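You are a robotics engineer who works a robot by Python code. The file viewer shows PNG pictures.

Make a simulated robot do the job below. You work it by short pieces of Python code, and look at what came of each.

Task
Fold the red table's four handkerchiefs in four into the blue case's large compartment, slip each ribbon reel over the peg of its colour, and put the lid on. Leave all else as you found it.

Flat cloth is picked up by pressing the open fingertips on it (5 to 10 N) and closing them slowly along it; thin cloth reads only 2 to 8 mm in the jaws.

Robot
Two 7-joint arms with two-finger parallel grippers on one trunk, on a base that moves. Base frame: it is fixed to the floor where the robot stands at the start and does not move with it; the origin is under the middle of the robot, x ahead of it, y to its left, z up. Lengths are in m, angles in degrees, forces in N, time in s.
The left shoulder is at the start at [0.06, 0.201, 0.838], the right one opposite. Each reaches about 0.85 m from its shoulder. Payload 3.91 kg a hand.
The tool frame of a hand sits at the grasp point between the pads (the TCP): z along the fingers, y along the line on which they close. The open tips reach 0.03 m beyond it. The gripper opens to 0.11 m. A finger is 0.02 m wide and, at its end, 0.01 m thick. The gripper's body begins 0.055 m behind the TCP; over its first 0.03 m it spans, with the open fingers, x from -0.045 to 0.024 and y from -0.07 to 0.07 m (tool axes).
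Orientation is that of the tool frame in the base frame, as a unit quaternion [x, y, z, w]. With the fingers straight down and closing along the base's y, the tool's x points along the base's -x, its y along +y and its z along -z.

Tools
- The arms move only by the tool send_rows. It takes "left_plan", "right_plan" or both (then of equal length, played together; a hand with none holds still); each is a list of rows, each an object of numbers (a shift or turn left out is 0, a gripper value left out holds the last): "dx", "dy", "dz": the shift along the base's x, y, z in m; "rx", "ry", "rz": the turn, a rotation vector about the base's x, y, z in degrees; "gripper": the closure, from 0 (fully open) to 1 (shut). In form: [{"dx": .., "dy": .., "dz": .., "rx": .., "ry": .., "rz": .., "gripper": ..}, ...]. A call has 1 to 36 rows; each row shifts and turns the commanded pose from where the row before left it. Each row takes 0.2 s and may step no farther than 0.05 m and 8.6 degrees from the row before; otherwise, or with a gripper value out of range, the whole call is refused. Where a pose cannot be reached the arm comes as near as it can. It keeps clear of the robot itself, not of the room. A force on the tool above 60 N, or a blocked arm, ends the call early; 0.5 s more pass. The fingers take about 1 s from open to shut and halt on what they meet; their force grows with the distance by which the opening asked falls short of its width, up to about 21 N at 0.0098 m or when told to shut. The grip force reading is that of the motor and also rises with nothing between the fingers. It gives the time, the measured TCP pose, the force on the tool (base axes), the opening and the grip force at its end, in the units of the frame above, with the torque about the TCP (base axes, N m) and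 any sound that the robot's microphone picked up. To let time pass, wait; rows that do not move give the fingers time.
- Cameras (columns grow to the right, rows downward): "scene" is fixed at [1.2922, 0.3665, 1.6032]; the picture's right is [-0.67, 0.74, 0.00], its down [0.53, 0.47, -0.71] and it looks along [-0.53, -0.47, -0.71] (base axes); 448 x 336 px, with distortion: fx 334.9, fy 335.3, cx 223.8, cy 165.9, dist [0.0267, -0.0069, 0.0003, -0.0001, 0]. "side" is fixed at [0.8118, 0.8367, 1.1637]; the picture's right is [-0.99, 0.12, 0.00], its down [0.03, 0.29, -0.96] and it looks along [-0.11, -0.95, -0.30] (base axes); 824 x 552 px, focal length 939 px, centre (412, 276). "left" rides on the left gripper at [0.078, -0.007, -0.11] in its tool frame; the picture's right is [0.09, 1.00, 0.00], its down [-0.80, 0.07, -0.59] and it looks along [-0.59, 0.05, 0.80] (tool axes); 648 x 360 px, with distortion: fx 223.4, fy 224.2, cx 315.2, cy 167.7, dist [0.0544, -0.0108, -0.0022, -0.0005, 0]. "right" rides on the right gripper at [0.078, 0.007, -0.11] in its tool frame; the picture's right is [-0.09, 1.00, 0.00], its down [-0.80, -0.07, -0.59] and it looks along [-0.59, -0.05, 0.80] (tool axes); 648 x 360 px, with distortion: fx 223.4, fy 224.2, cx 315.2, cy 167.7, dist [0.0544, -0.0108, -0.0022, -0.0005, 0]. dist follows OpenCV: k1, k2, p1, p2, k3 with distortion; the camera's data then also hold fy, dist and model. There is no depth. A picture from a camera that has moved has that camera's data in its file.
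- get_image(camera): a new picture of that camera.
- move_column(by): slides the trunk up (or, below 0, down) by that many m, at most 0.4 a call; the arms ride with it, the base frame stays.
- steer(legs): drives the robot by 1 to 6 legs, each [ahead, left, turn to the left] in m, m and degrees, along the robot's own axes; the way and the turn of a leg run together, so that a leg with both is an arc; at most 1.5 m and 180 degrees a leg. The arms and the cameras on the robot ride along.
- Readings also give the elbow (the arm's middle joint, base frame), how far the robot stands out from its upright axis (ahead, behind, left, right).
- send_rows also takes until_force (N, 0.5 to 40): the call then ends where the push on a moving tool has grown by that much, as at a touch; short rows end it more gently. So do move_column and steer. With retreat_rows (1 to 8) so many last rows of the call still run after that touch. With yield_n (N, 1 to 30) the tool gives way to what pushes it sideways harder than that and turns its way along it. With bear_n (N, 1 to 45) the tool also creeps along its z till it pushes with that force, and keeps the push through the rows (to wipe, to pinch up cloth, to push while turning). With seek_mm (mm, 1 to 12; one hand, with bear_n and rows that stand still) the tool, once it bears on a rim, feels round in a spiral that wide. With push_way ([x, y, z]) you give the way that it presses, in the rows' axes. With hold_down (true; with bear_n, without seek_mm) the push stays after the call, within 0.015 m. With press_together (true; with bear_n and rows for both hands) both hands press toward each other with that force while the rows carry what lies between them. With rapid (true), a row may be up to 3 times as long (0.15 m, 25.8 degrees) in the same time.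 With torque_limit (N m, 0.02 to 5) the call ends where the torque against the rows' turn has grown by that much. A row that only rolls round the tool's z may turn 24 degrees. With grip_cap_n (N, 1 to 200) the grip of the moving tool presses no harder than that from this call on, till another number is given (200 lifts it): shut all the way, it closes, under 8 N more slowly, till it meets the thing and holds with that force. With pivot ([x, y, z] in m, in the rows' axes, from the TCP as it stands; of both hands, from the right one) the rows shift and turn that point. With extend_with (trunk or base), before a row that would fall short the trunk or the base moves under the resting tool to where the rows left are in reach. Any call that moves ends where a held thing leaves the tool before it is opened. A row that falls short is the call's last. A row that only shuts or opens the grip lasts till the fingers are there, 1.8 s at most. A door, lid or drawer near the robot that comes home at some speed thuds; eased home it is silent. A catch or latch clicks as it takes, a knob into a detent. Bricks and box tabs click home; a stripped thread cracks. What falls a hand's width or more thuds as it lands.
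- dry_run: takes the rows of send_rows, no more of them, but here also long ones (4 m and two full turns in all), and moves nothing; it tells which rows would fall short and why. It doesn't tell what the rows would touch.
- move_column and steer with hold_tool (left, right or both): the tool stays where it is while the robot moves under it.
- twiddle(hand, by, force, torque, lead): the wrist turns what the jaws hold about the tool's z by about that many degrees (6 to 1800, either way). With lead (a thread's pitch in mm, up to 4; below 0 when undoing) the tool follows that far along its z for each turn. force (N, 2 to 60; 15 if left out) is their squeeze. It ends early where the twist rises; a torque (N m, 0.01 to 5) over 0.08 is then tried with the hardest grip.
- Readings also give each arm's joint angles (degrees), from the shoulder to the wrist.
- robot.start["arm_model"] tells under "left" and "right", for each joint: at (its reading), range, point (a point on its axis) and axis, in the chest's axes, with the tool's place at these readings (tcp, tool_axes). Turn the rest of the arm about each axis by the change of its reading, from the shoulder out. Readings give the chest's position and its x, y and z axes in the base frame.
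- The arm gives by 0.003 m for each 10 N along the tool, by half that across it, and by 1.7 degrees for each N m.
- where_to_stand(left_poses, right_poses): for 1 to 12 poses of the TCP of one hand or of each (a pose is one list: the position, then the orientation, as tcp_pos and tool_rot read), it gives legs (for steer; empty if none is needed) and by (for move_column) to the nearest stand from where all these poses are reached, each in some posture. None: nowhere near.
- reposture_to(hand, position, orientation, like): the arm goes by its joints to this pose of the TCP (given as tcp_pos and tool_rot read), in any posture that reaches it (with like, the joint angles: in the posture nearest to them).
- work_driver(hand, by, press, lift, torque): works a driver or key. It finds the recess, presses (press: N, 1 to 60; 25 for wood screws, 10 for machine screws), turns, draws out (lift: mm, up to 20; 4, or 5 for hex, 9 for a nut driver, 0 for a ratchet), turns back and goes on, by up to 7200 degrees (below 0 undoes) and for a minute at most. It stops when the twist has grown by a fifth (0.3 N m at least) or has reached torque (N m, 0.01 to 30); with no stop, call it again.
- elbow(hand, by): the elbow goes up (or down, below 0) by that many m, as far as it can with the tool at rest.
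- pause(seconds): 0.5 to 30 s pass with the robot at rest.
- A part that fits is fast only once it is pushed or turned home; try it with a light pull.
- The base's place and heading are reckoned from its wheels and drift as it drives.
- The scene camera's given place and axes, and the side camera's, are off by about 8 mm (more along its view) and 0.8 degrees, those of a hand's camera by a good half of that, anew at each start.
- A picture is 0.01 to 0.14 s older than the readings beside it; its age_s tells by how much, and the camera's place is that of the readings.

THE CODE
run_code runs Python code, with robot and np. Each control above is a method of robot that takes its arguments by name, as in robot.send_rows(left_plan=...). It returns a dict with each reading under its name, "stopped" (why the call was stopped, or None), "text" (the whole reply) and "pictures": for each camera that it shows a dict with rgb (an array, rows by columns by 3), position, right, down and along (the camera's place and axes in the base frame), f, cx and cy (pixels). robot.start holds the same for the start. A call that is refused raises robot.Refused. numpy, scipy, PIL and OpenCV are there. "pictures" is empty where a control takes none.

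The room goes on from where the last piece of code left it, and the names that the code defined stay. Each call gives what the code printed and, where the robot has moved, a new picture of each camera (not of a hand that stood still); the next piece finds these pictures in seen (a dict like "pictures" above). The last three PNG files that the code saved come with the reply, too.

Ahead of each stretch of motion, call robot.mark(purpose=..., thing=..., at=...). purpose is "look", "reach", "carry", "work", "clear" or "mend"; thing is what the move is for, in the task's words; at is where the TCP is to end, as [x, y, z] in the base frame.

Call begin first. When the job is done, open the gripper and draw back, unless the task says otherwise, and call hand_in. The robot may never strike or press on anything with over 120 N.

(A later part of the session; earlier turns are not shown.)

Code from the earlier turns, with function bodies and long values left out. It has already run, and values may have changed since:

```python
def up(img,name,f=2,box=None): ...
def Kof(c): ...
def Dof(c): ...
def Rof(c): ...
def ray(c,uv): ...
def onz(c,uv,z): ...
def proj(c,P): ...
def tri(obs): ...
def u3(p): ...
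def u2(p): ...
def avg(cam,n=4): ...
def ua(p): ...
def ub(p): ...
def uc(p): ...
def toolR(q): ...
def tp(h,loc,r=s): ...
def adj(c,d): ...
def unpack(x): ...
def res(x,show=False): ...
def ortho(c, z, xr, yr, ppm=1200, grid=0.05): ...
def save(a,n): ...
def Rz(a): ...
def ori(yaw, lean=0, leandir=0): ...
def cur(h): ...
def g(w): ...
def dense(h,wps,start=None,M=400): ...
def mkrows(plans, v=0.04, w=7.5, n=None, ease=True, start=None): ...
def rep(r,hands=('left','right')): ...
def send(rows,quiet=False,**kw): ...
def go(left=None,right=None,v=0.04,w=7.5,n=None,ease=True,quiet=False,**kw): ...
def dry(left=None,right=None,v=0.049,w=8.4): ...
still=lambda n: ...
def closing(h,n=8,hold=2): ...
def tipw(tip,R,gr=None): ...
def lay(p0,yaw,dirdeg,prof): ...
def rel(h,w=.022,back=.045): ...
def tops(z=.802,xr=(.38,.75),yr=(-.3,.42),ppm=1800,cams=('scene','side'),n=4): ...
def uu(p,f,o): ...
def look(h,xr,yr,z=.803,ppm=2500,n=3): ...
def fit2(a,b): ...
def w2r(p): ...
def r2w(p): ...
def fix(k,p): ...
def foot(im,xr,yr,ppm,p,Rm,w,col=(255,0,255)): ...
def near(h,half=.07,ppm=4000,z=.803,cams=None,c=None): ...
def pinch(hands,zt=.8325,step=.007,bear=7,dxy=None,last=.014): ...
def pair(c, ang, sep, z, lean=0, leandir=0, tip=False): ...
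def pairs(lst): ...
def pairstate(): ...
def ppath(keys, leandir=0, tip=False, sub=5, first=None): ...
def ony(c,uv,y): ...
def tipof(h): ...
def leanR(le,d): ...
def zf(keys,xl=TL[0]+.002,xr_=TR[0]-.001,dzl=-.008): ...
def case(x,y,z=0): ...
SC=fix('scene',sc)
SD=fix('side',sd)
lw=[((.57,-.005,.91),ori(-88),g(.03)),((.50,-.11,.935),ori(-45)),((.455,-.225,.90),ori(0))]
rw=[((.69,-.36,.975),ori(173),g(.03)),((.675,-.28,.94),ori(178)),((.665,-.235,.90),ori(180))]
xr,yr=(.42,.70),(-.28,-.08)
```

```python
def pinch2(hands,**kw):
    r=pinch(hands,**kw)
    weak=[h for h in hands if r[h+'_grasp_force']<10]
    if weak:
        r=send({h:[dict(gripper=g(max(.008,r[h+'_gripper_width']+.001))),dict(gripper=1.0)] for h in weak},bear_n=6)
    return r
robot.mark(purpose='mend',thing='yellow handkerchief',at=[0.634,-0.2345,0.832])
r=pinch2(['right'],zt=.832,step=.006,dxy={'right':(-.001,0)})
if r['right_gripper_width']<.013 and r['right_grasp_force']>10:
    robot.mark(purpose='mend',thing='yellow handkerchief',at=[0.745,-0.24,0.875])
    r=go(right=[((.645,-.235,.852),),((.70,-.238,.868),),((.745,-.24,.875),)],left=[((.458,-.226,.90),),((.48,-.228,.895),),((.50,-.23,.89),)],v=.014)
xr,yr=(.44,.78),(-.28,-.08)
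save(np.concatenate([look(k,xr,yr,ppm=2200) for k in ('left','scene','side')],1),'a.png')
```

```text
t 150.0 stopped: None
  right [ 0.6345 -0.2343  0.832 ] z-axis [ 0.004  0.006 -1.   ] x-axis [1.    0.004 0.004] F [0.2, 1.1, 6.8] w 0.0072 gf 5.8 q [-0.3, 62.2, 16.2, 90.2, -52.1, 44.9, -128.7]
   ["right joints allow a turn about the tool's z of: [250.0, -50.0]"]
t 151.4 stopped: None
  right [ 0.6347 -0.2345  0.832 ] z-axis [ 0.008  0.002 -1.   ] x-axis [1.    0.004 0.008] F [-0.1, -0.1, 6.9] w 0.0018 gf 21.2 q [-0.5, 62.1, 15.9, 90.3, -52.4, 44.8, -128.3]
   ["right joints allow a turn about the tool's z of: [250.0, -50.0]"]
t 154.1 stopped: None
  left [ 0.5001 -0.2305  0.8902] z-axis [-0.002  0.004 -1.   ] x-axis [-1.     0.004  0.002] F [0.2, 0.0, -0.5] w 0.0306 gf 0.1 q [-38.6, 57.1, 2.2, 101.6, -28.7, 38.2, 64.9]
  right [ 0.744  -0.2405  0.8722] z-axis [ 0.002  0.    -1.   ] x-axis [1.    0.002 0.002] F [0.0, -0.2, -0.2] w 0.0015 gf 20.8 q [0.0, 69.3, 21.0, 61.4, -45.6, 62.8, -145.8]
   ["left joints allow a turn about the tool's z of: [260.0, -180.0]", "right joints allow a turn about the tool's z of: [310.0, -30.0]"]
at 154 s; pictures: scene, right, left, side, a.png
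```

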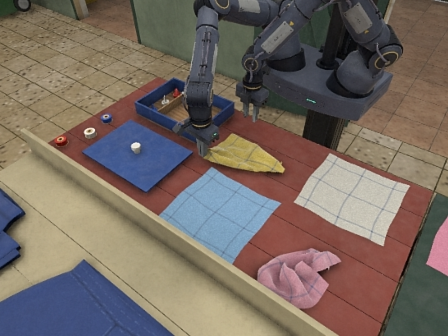

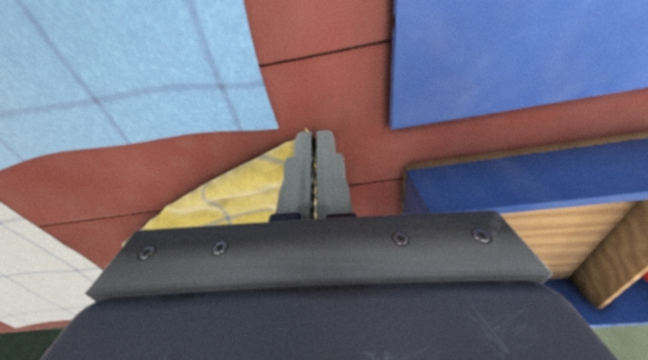

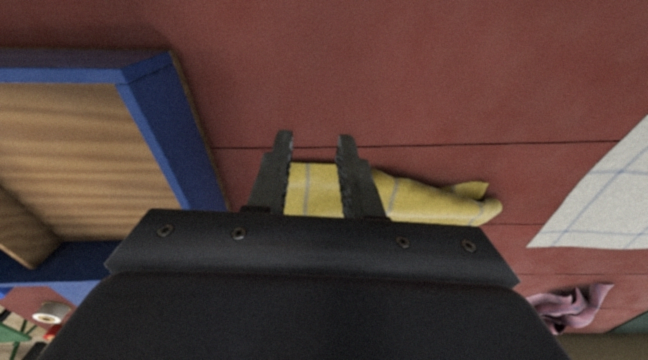

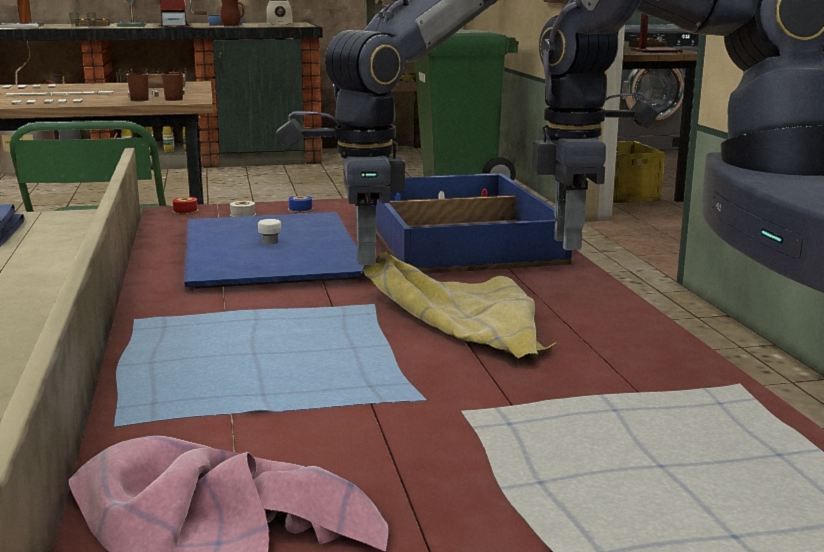

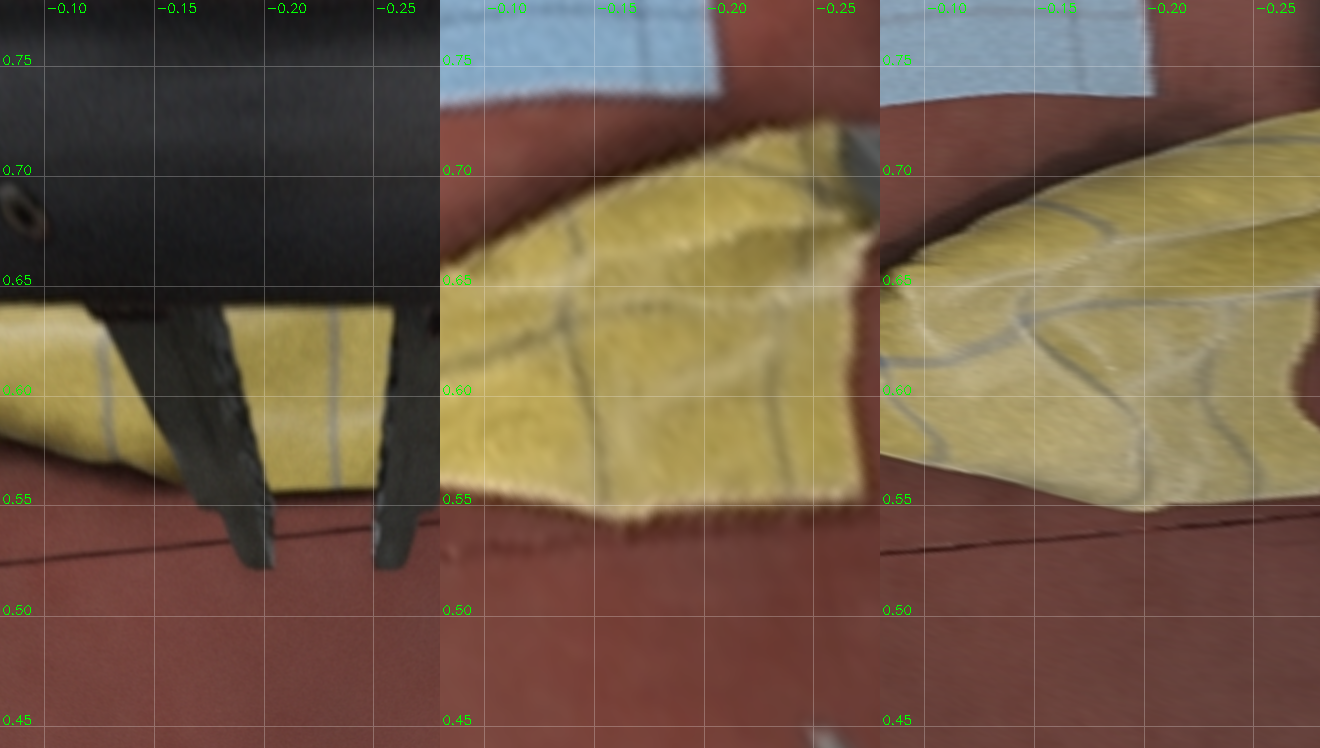

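```python
rw=[((.72,-.242,.94),),((.65,-.245,1.06),),((.60,-.245,1.125),)]
lw=[((.485,-.23,.895),),((.455,-.23,.905),),((.44,-.23,.91),)]
dry(left=lw,right=rw)
robot.mark(purpose='mend',thing='yellow handkerchief',at=[0.60,-0.245,1.125])
r=go(left=lw,right=rw,v=.025)
a=avg('side',3);b=avg('scene',3)
up(a['rgb'],'a.png',3,(400,10,620,370));up(b['rgb'],'b.png',9,(190,50,290,175))
```

```text
every row is in reach
t 157.1 stopped: None
  left [ 0.44   -0.2295  0.91  ] z-axis [ 0.     0.004 -1.   ] x-axis [-1.     0.004  0.   ] F [0.2, 0.0, -0.6] w 0.0306 gf 0.1 q [-44.3, 51.7, 3.5, 111.0, -28.9, 35.9, 72.8]
  right [ 0.5999 -0.2455  1.1255] z-axis [ 0.002  0.    -1.   ] x-axis [1.    0.002 0.002] F [0.1, -0.2, -0.2] w 0.0015 gf 20.9 q [-3.1, 30.4, 30.6, 86.6, -32.7, 79.9, -138.9]
   ["left joints allow a turn about the tool's z of: [270.0, -170.0]", "right joints allow a turn about the tool's z of: [360.0, -40.0]"]
at 157 s; pictures: scene, right, left, side, a.png, b.png
```

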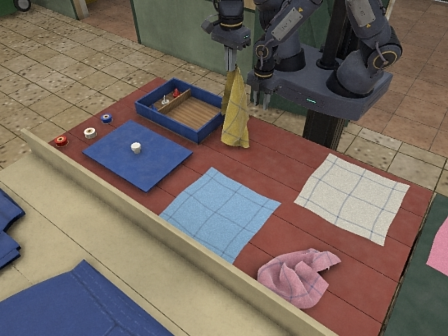

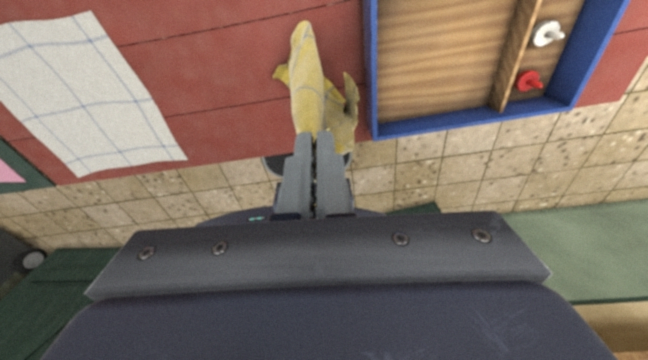

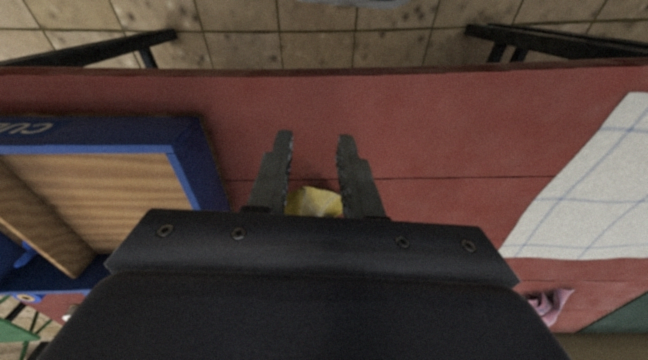

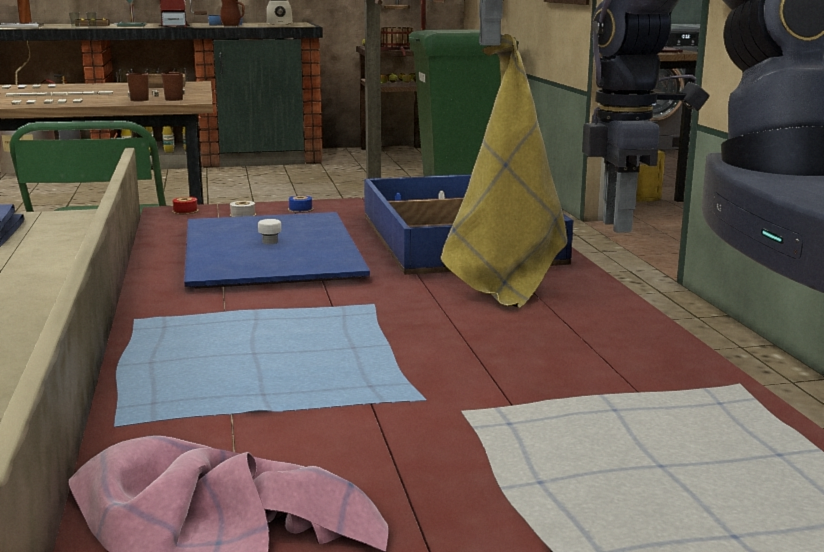

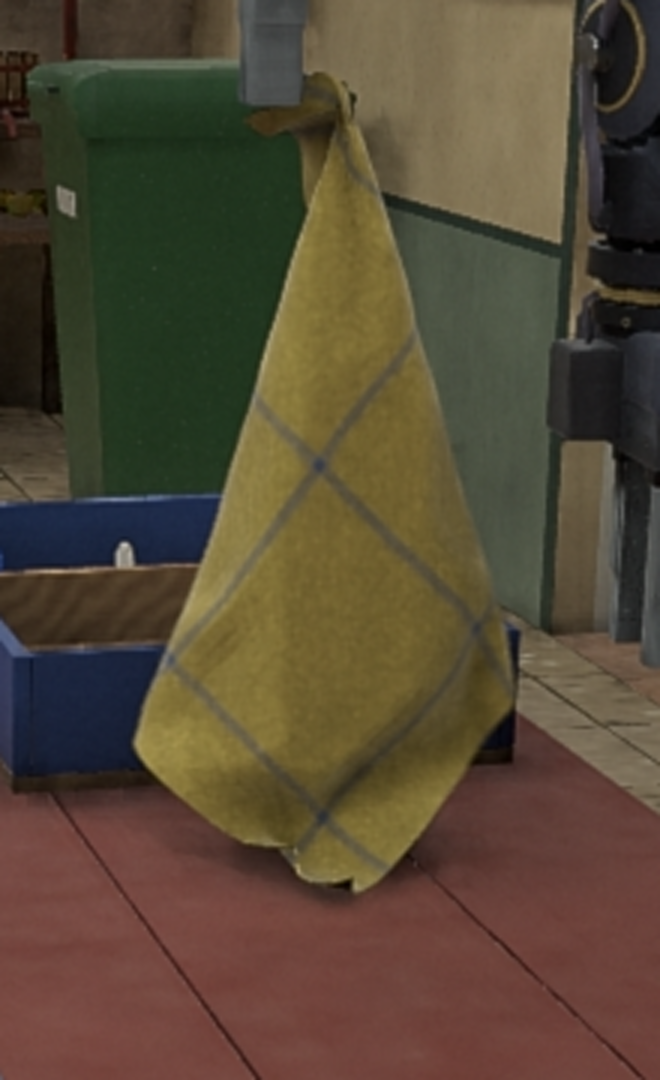

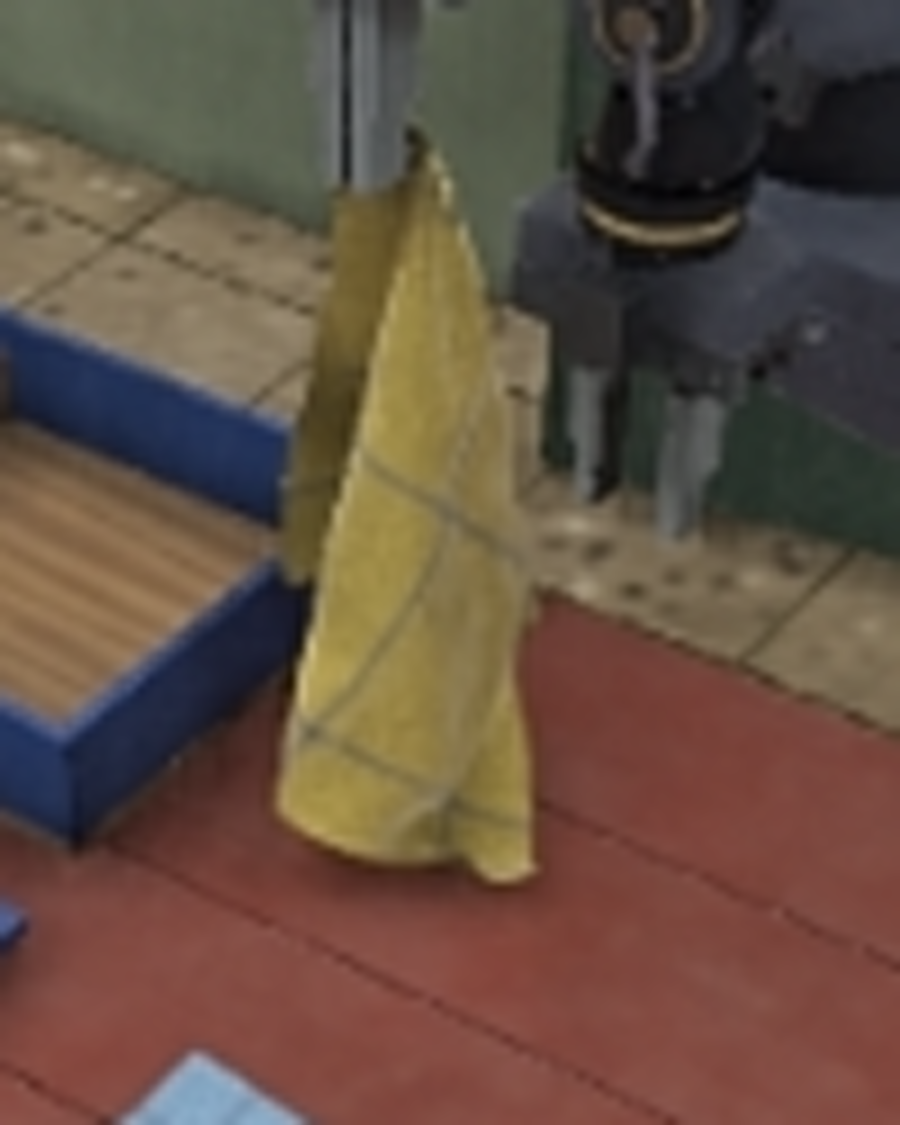

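```python
lw=[((.43,-.10,.935),),((.43,.08,.95),),((.43,.14,.95),)]
rw=[((.60,-.21,1.15),),((.575,-.09,1.165),),((.545,-.01,1.16),)]
dry(left=lw,right=rw)
rw2=[((.57,-.05,1.115),),((.64,-.145,.995),),((.72,-.25,.865),)]
lw2=[((.43,.13,.95),),((.43,.03,.94),),((.435,-.08,.92),)]
dry(left=lw+lw2,right=rw+rw2)
robot.mark(purpose='mend',thing='yellow handkerchief',at=[0.72,-0.25,0.865])
r=go(left=lw,right=rw,v=.035,quiet=True)
r=go(left=lw2,right=rw2,v=.025)
xr,yr=(.40,.78),(-.30,.08)
save(np.concatenate([look(k,xr,yr,ppm=1600) for k in ('left','scene','side')],1),'a.png')
```

```text
every row is in reach
every row is in reach
t 168.1 stopped: None
  left [ 0.435  -0.0813  0.9204] z-axis [ 0.     0.002 -1.   ] x-axis [-1.     0.004  0.   ] F [0.3, 0.3, -0.6] w 0.0306 gf 0.0 q [-30.4, 35.3, -2.6, 130.8, -36.1, 28.4, 61.9]
  right [ 0.7201 -0.2505  0.8649] z-axis [ 0.002  0.    -1.   ] x-axis [1.    0.002 0.002] F [0.0, -0.4, 0.0] w 0.0015 gf 20.6 q [1.6, 66.2, 20.2, 69.5, -46.6, 58.6, -143.1]
   ["left joints allow a turn about the tool's z of: [260.0, -210.0]", "right joints allow a turn about the tool's z of: [360.0, -30.0]"]
at 168 s; pictures: scene, right, left, side, a.png
```

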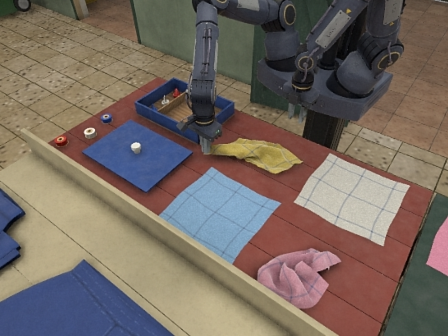

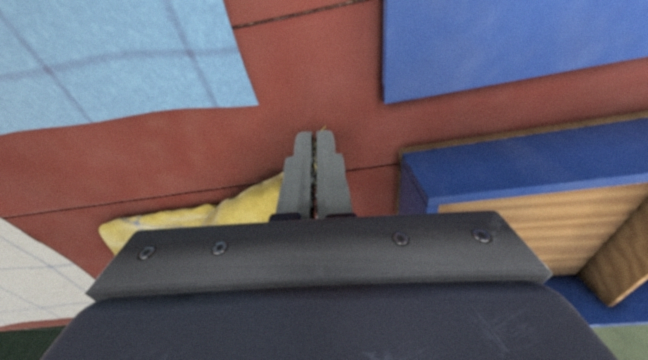

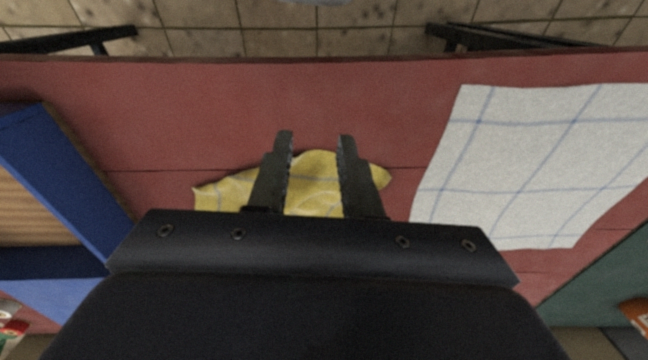

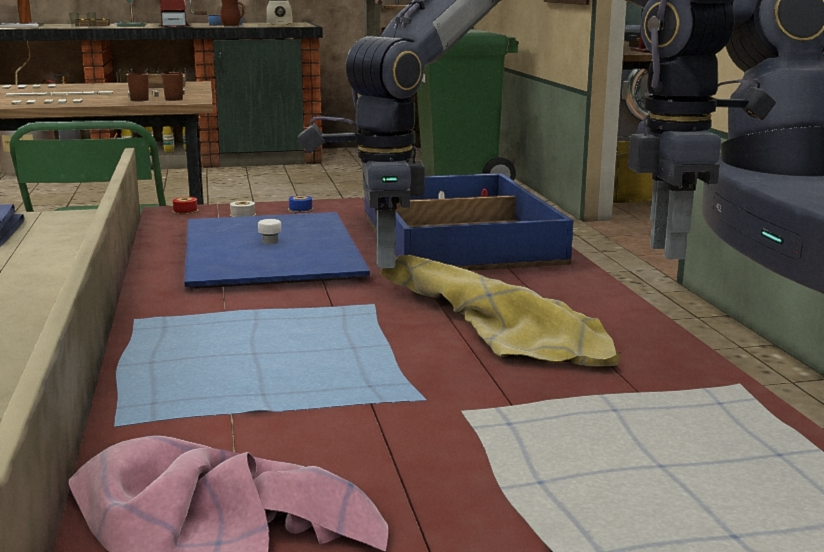

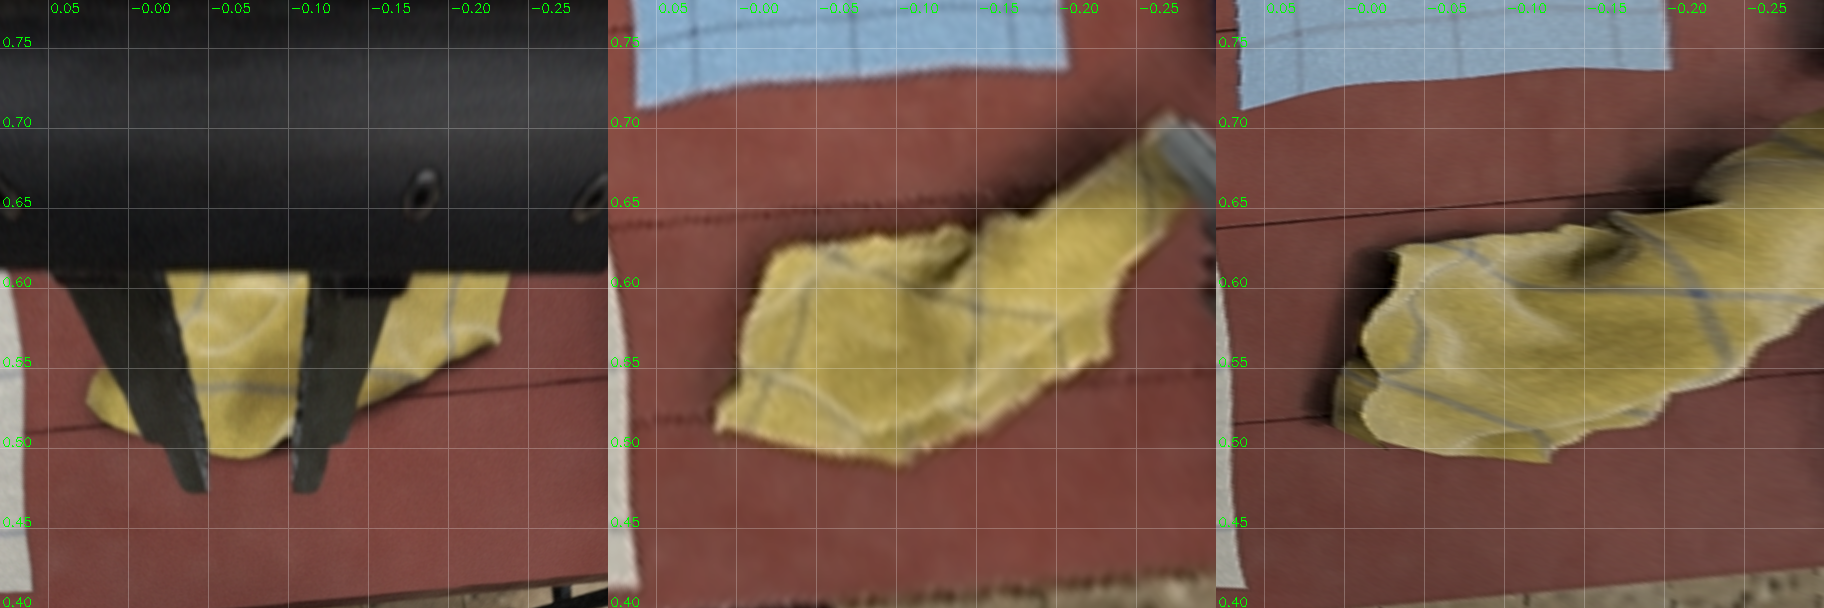

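```python
rw=[((.69,-.23,.97),ori(180)),((.655,-.21,1.12),ori(165)),((.645,-.20,1.20),ori(100)),((.645,-.20,1.225),ori(40)),((.645,-.20,1.225),ori(0))]
dry(right=rw)
robot.mark(purpose='mend',thing='yellow handkerchief',at=[0.645,-0.20,1.225])
r=go(right=rw,v=.03,w=8)
a=avg('side',3);b=avg('scene',3)
up(a['rgb'],'a.png',3,(350,0,600,300));up(b['rgb'],'b.png',9,(180,30,290,150))
```

```text
every row is in reach
t 175.4 stopped: None
  right [ 0.6442 -0.1997  1.2251] z-axis [-0.006  0.002 -1.   ] x-axis [-1.    -0.     0.006] F [0.0, -0.5, -0.3] w 0.0018 gf 21.3 q [-31.5, 37.3, -3.4, 56.2, -15.4, 96.3, 28.3]
   ["right joints allow a turn about the tool's z of: [160.0, -210.0]"]
at 176 s; pictures: scene, right, side, a.png, b.png
```

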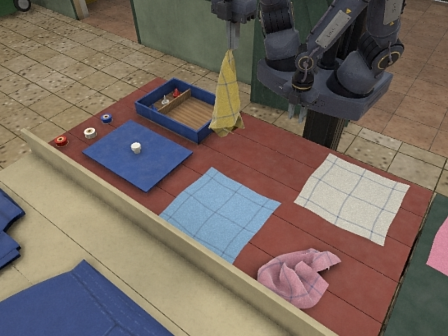

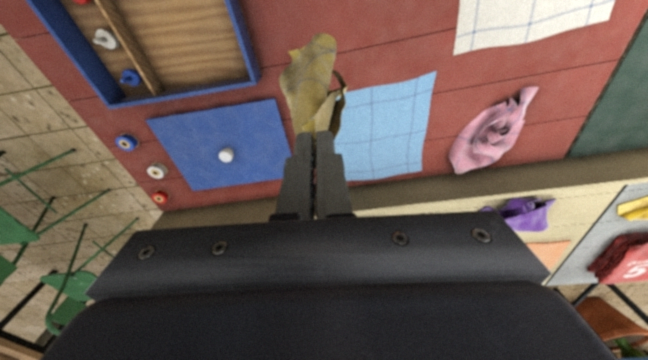

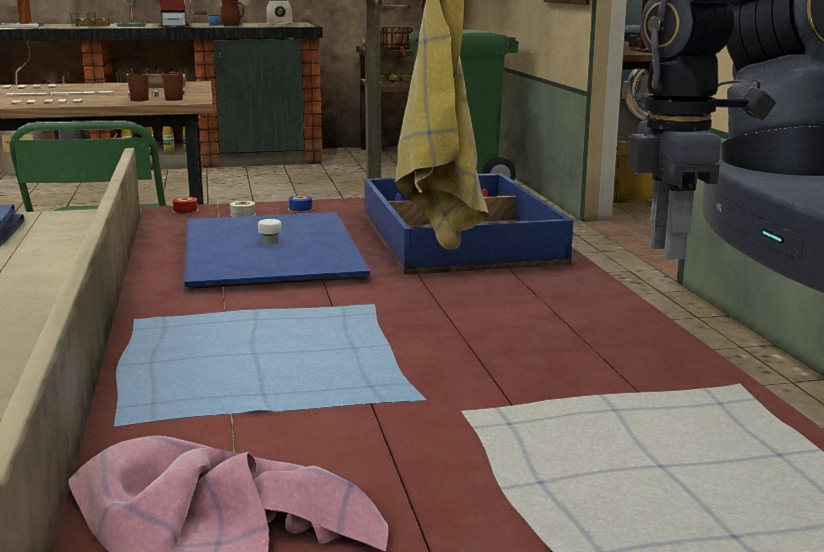

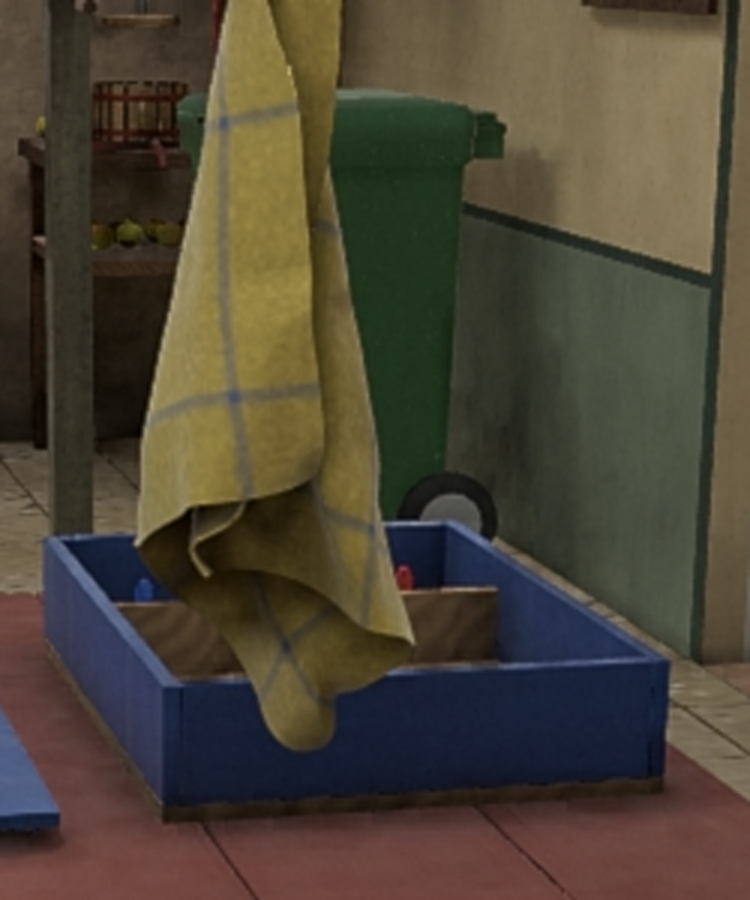

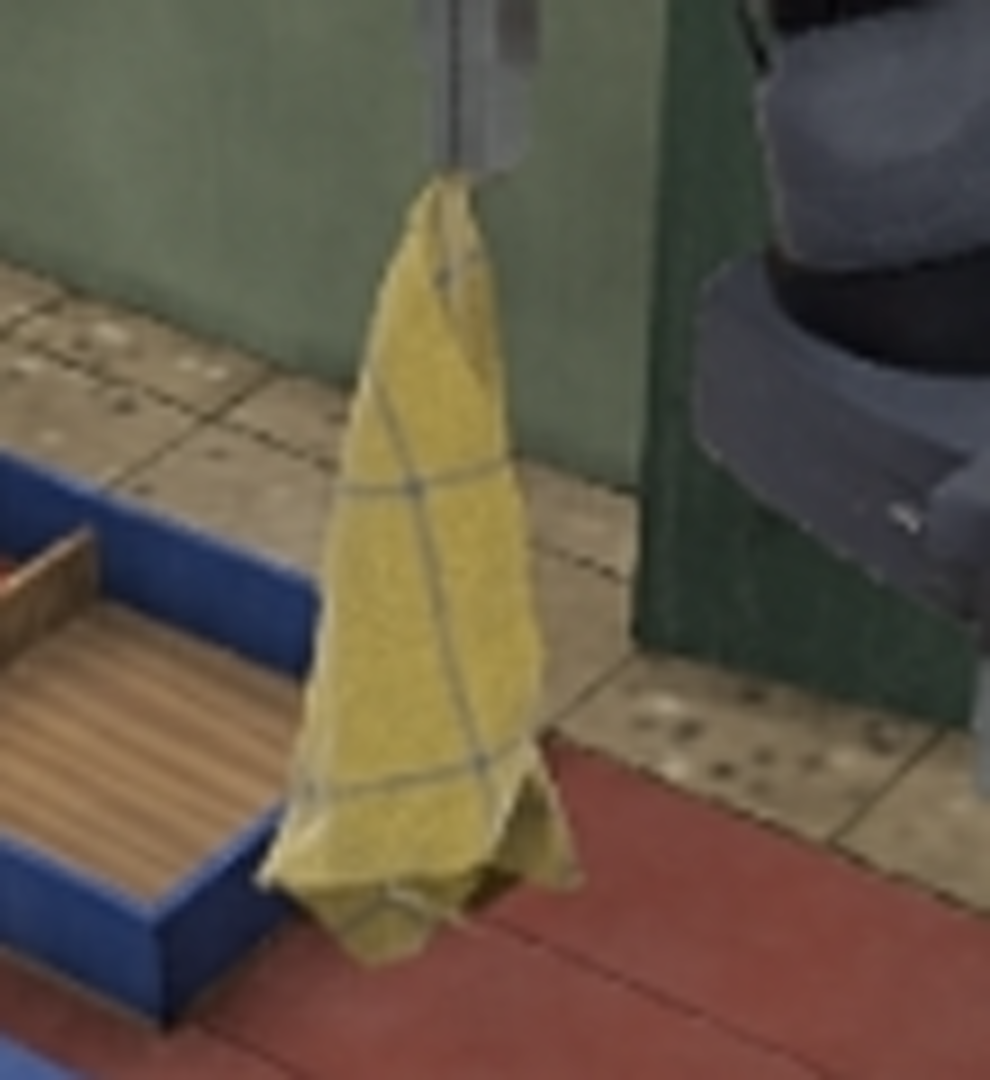

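```python
for n_,(p,q) in dict(x1=((416,488),(223,123)),x2=((483,765),(235,398)),e2=((532,738),(318,390)),e1=((512,462),(298,108)),w2=((465,920),(210,575)),f2=((580,882),(412,645)),f1=((258,880),(137,545))).items():
    print(n_,tri([(SC,uu(p,9,(180,30))),(SD,uu(q,3,(350,0)))]))
c=fix('right',avg('right',4));up(c['rgb'],'a.png',9,(270,20,370,150))
save(ortho(c,.96,(.56,.72),(-.27,-.11),4000,.02),'b.png')
```

```text
x1 (array([ 0.681 , -0.1882,  1.1034]), [0.3, 0.7])
x2 (array([ 0.6799, -0.1601,  1.0098]), [0.2, 0.5])
e2 (array([ 0.6525, -0.1597,  1.0097]), [1.0, 2.8])
e1 (array([ 0.6573, -0.1687,  1.1095]), [0.3, 0.7])
w2 (array([ 0.6876, -0.1616,  0.9462]), [0.5, 1.5])
f2 (array([ 0.6117, -0.1698,  0.9149]), [0.0, 0.0])
f1 (array([ 0.7083, -0.2397,  0.9393]), [0.5, 1.3])
at 176 s; pictures: a.png, b.png
```

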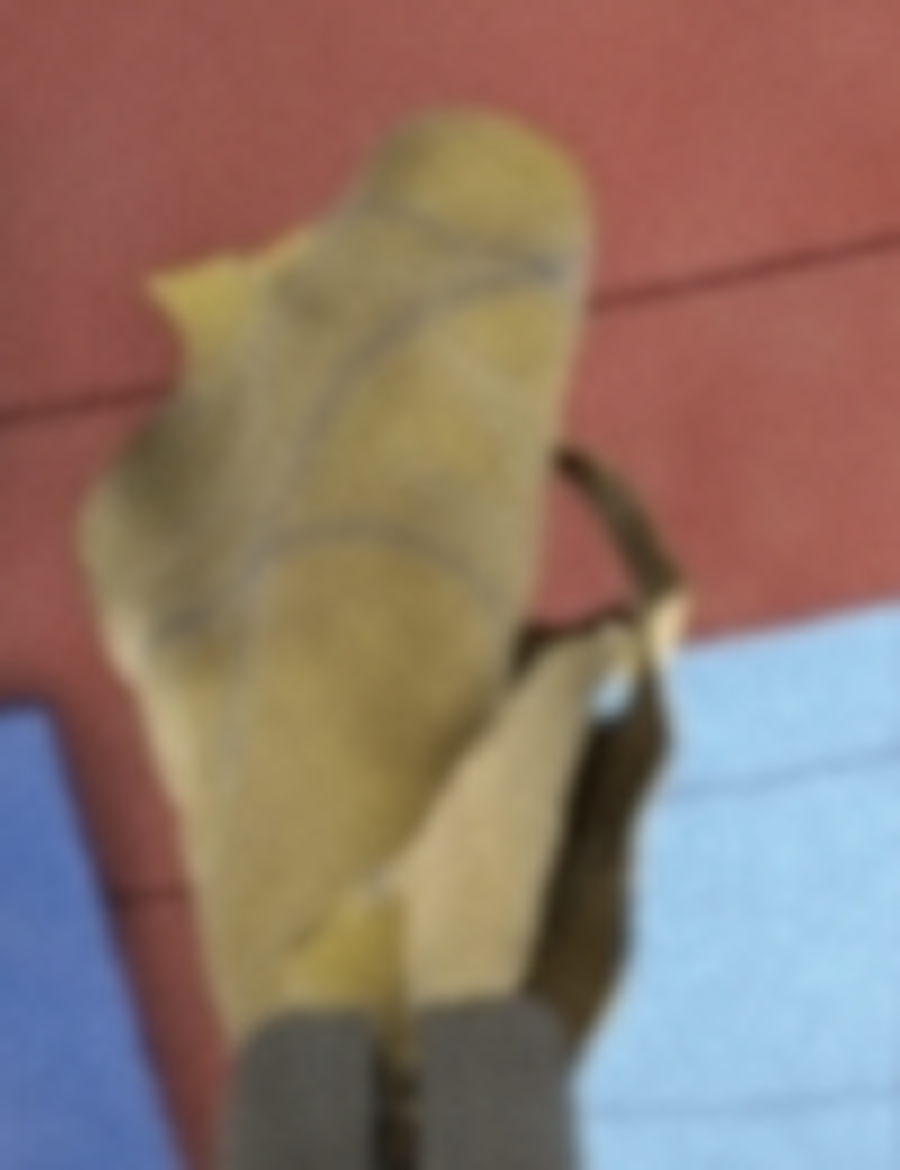

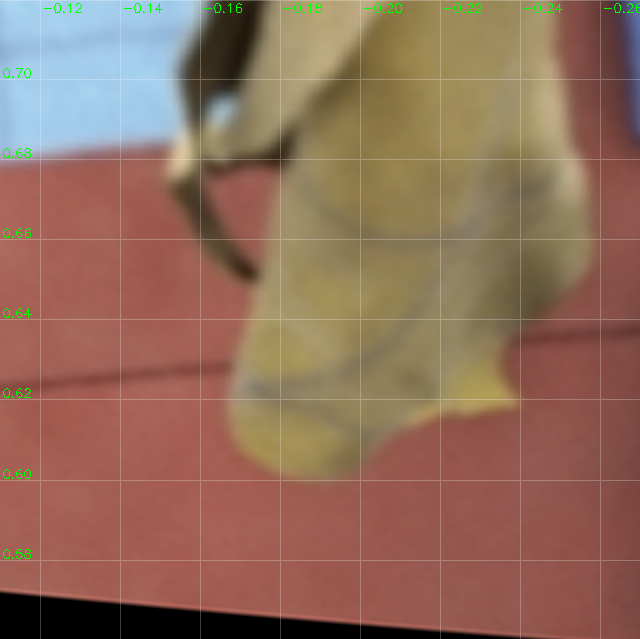

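```python
lw=[((.48,-.10,.945),ori(0,30,180),g(.03)),((.53,-.13,.98),ori(0,60,180)),tipw((.605,-.150,.997),ori(0,82,180),g(.03))]
dry(left=lw+[tipw((.675,-.152,.997),ori(0,82,180))])
robot.mark(purpose='mend',thing='yellow handkerchief',at=list(map(float,lw[-1][0])))
r=go(left=lw,v=.03,w=7)
up(avg('left',3)['rgb'],'a.png',4,(200,20,430,230));up(avg('right',3)['rgb'],'b.png',6,(270,0,400,150))
```

```text
every row is in reach
t 180.6 stopped: None
  left [ 0.5762 -0.1493  1.0017] z-axis [ 0.99  -0.002 -0.142] x-axis [-0.142 -0.001 -0.99 ] F [-3.4, -0.3, 3.4] w 0.0306 gf 0.1 q [-92.7, 85.2, -50.7, 130.2, 48.6, -44.7, 30.7]
   ["left joints allow a turn about the tool's z of: [0.0, -230.0]"]
at 181 s; pictures: scene, left, side, a.png, b.png
```

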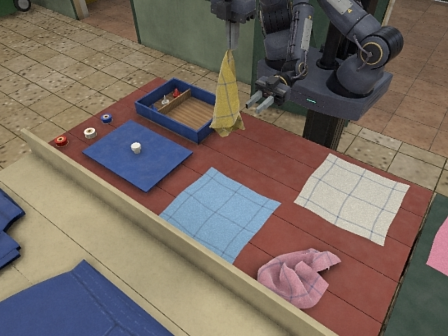

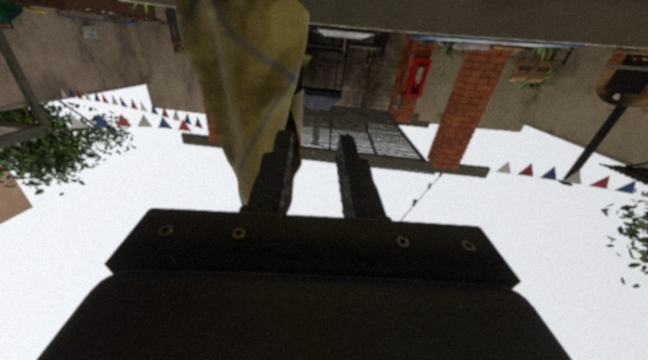

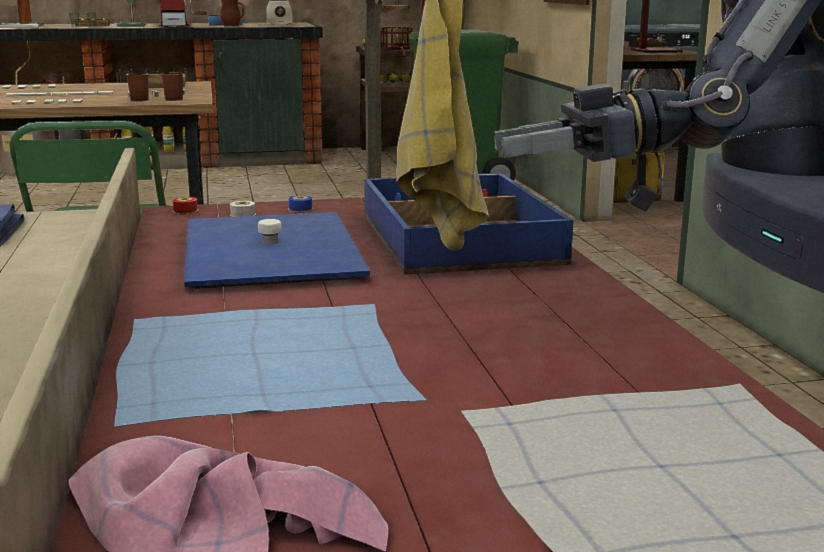

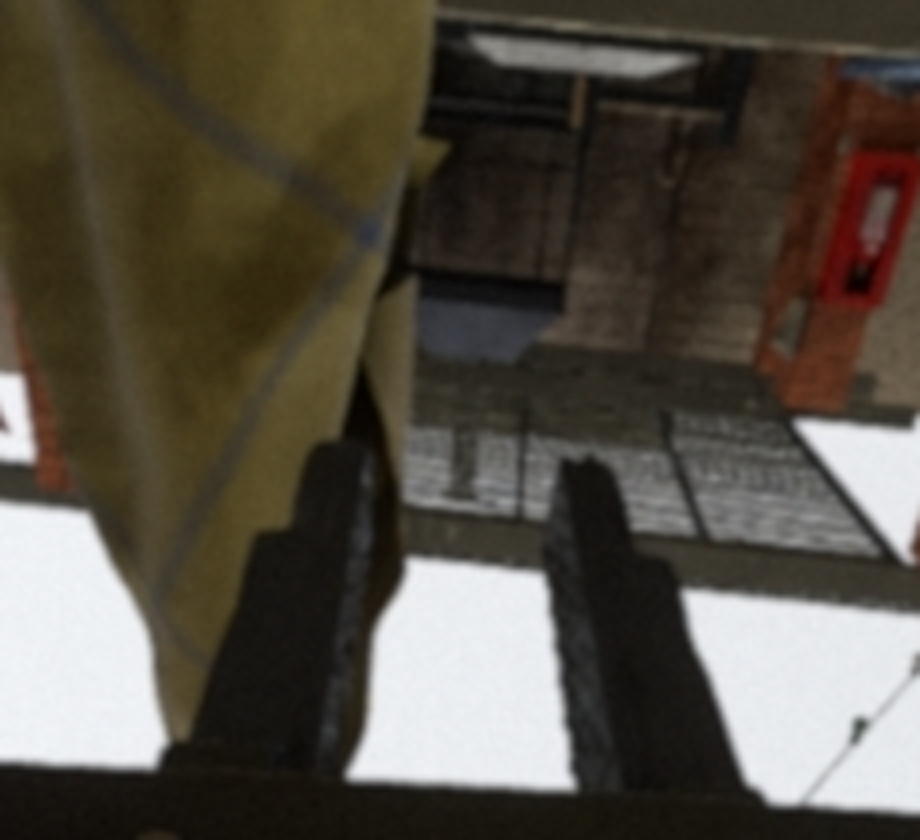

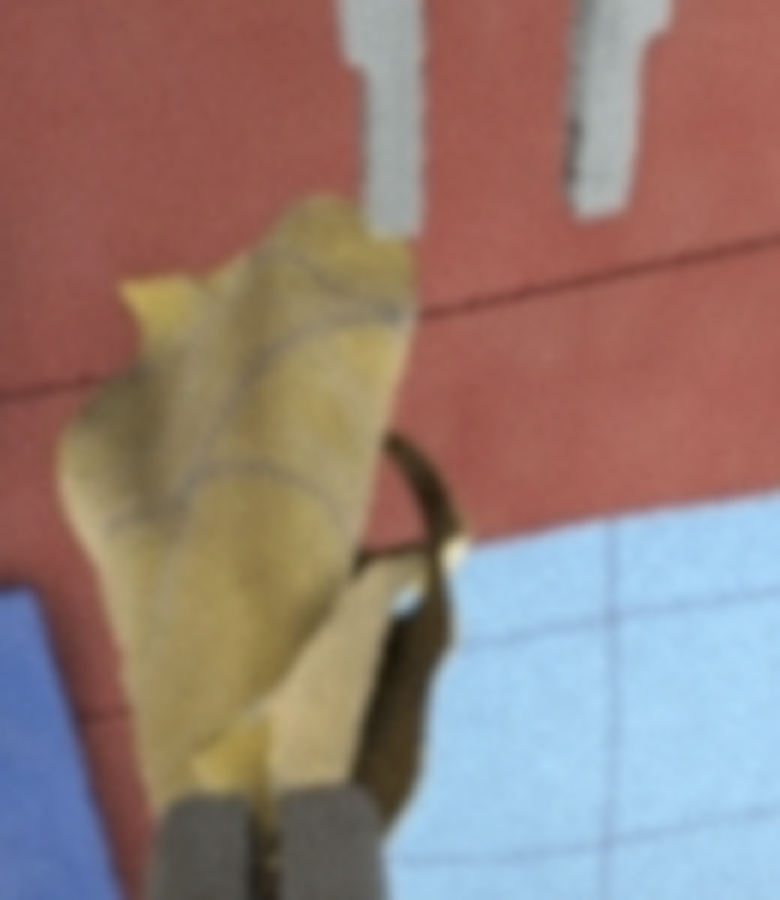

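```python
def onx(c,uv,x):
    d=ray(c,uv);o=c['position'];return o+d*((x-o[0])/d[:,0])[:,None]
L=fix('left',avg('left',4))
print(onx(L,[uu(p,4,(200,20)) for p in[(363,365),(380,410),(398,470),(404,560),(375,630),(345,430),(415,285)]],.652))
im=np.clip(L['rgb'].astype(float)*2.2,0,255).astype(np.uint8);up(im,'a.png',10,(265,70,335,200))
print(tipof('left'))
```

```text
[[ 0.652  -0.1705  0.9875]
 [ 0.652  -0.1665  0.997 ]
 [ 0.652  -0.1618  1.0106]
 [ 0.652  -0.1592  1.0332]
 [ 0.652  -0.1653  1.0533]
 [ 0.652  -0.174   1.0022]
 [ 0.652  -0.1603  0.9703]]
[ 0.6059 -0.1493  0.9974]
at 181 s; pictures: a.png
```

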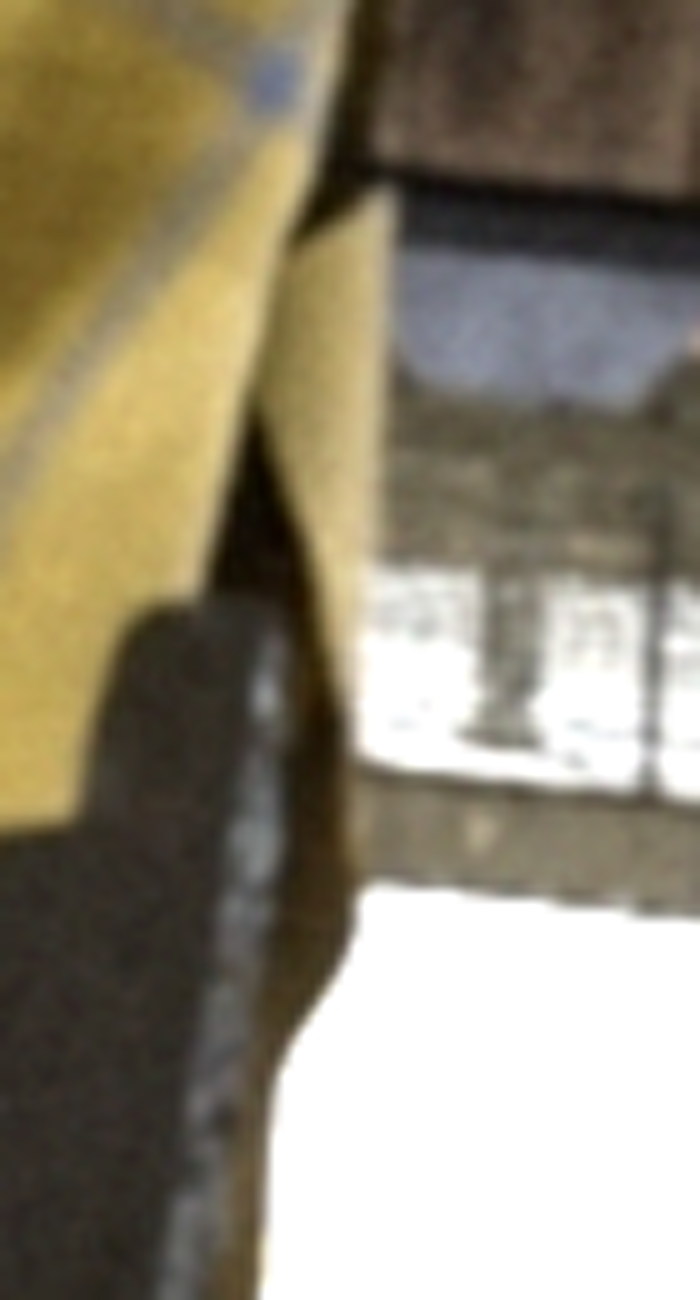

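```python
Rh=ori(0,82,180)
robot.mark(purpose='mend',thing='yellow handkerchief',at=[0.646,-0.151,1.003])
r=go(left=[tipw((.63,-.1525,1.02),Rh),tipw((.674,-.153,1.022),Rh),tipw((.676,-.151,.999),Rh)],v=.012)
up(avg('side',2)['rgb'],'a.png',5,(380,70,540,260));up(avg('right',3)['rgb'],'b.png',6,(270,0,400,150))
```

```text
t 183.4 stopped: None
  left [ 0.6455 -0.1508  1.0029] z-axis [ 0.99  -0.002 -0.141] x-axis [-0.141 -0.001 -0.99 ] F [-3.2, -0.2, 3.5] w 0.0306 gf 0.1 q [-78.0, 80.6, -50.5, 120.2, 42.3, -48.1, 23.3]
   ["left joints allow a turn about the tool's z of: [0.0, -280.0]"]
at 184 s; pictures: scene, left, side, a.png, b.png
```

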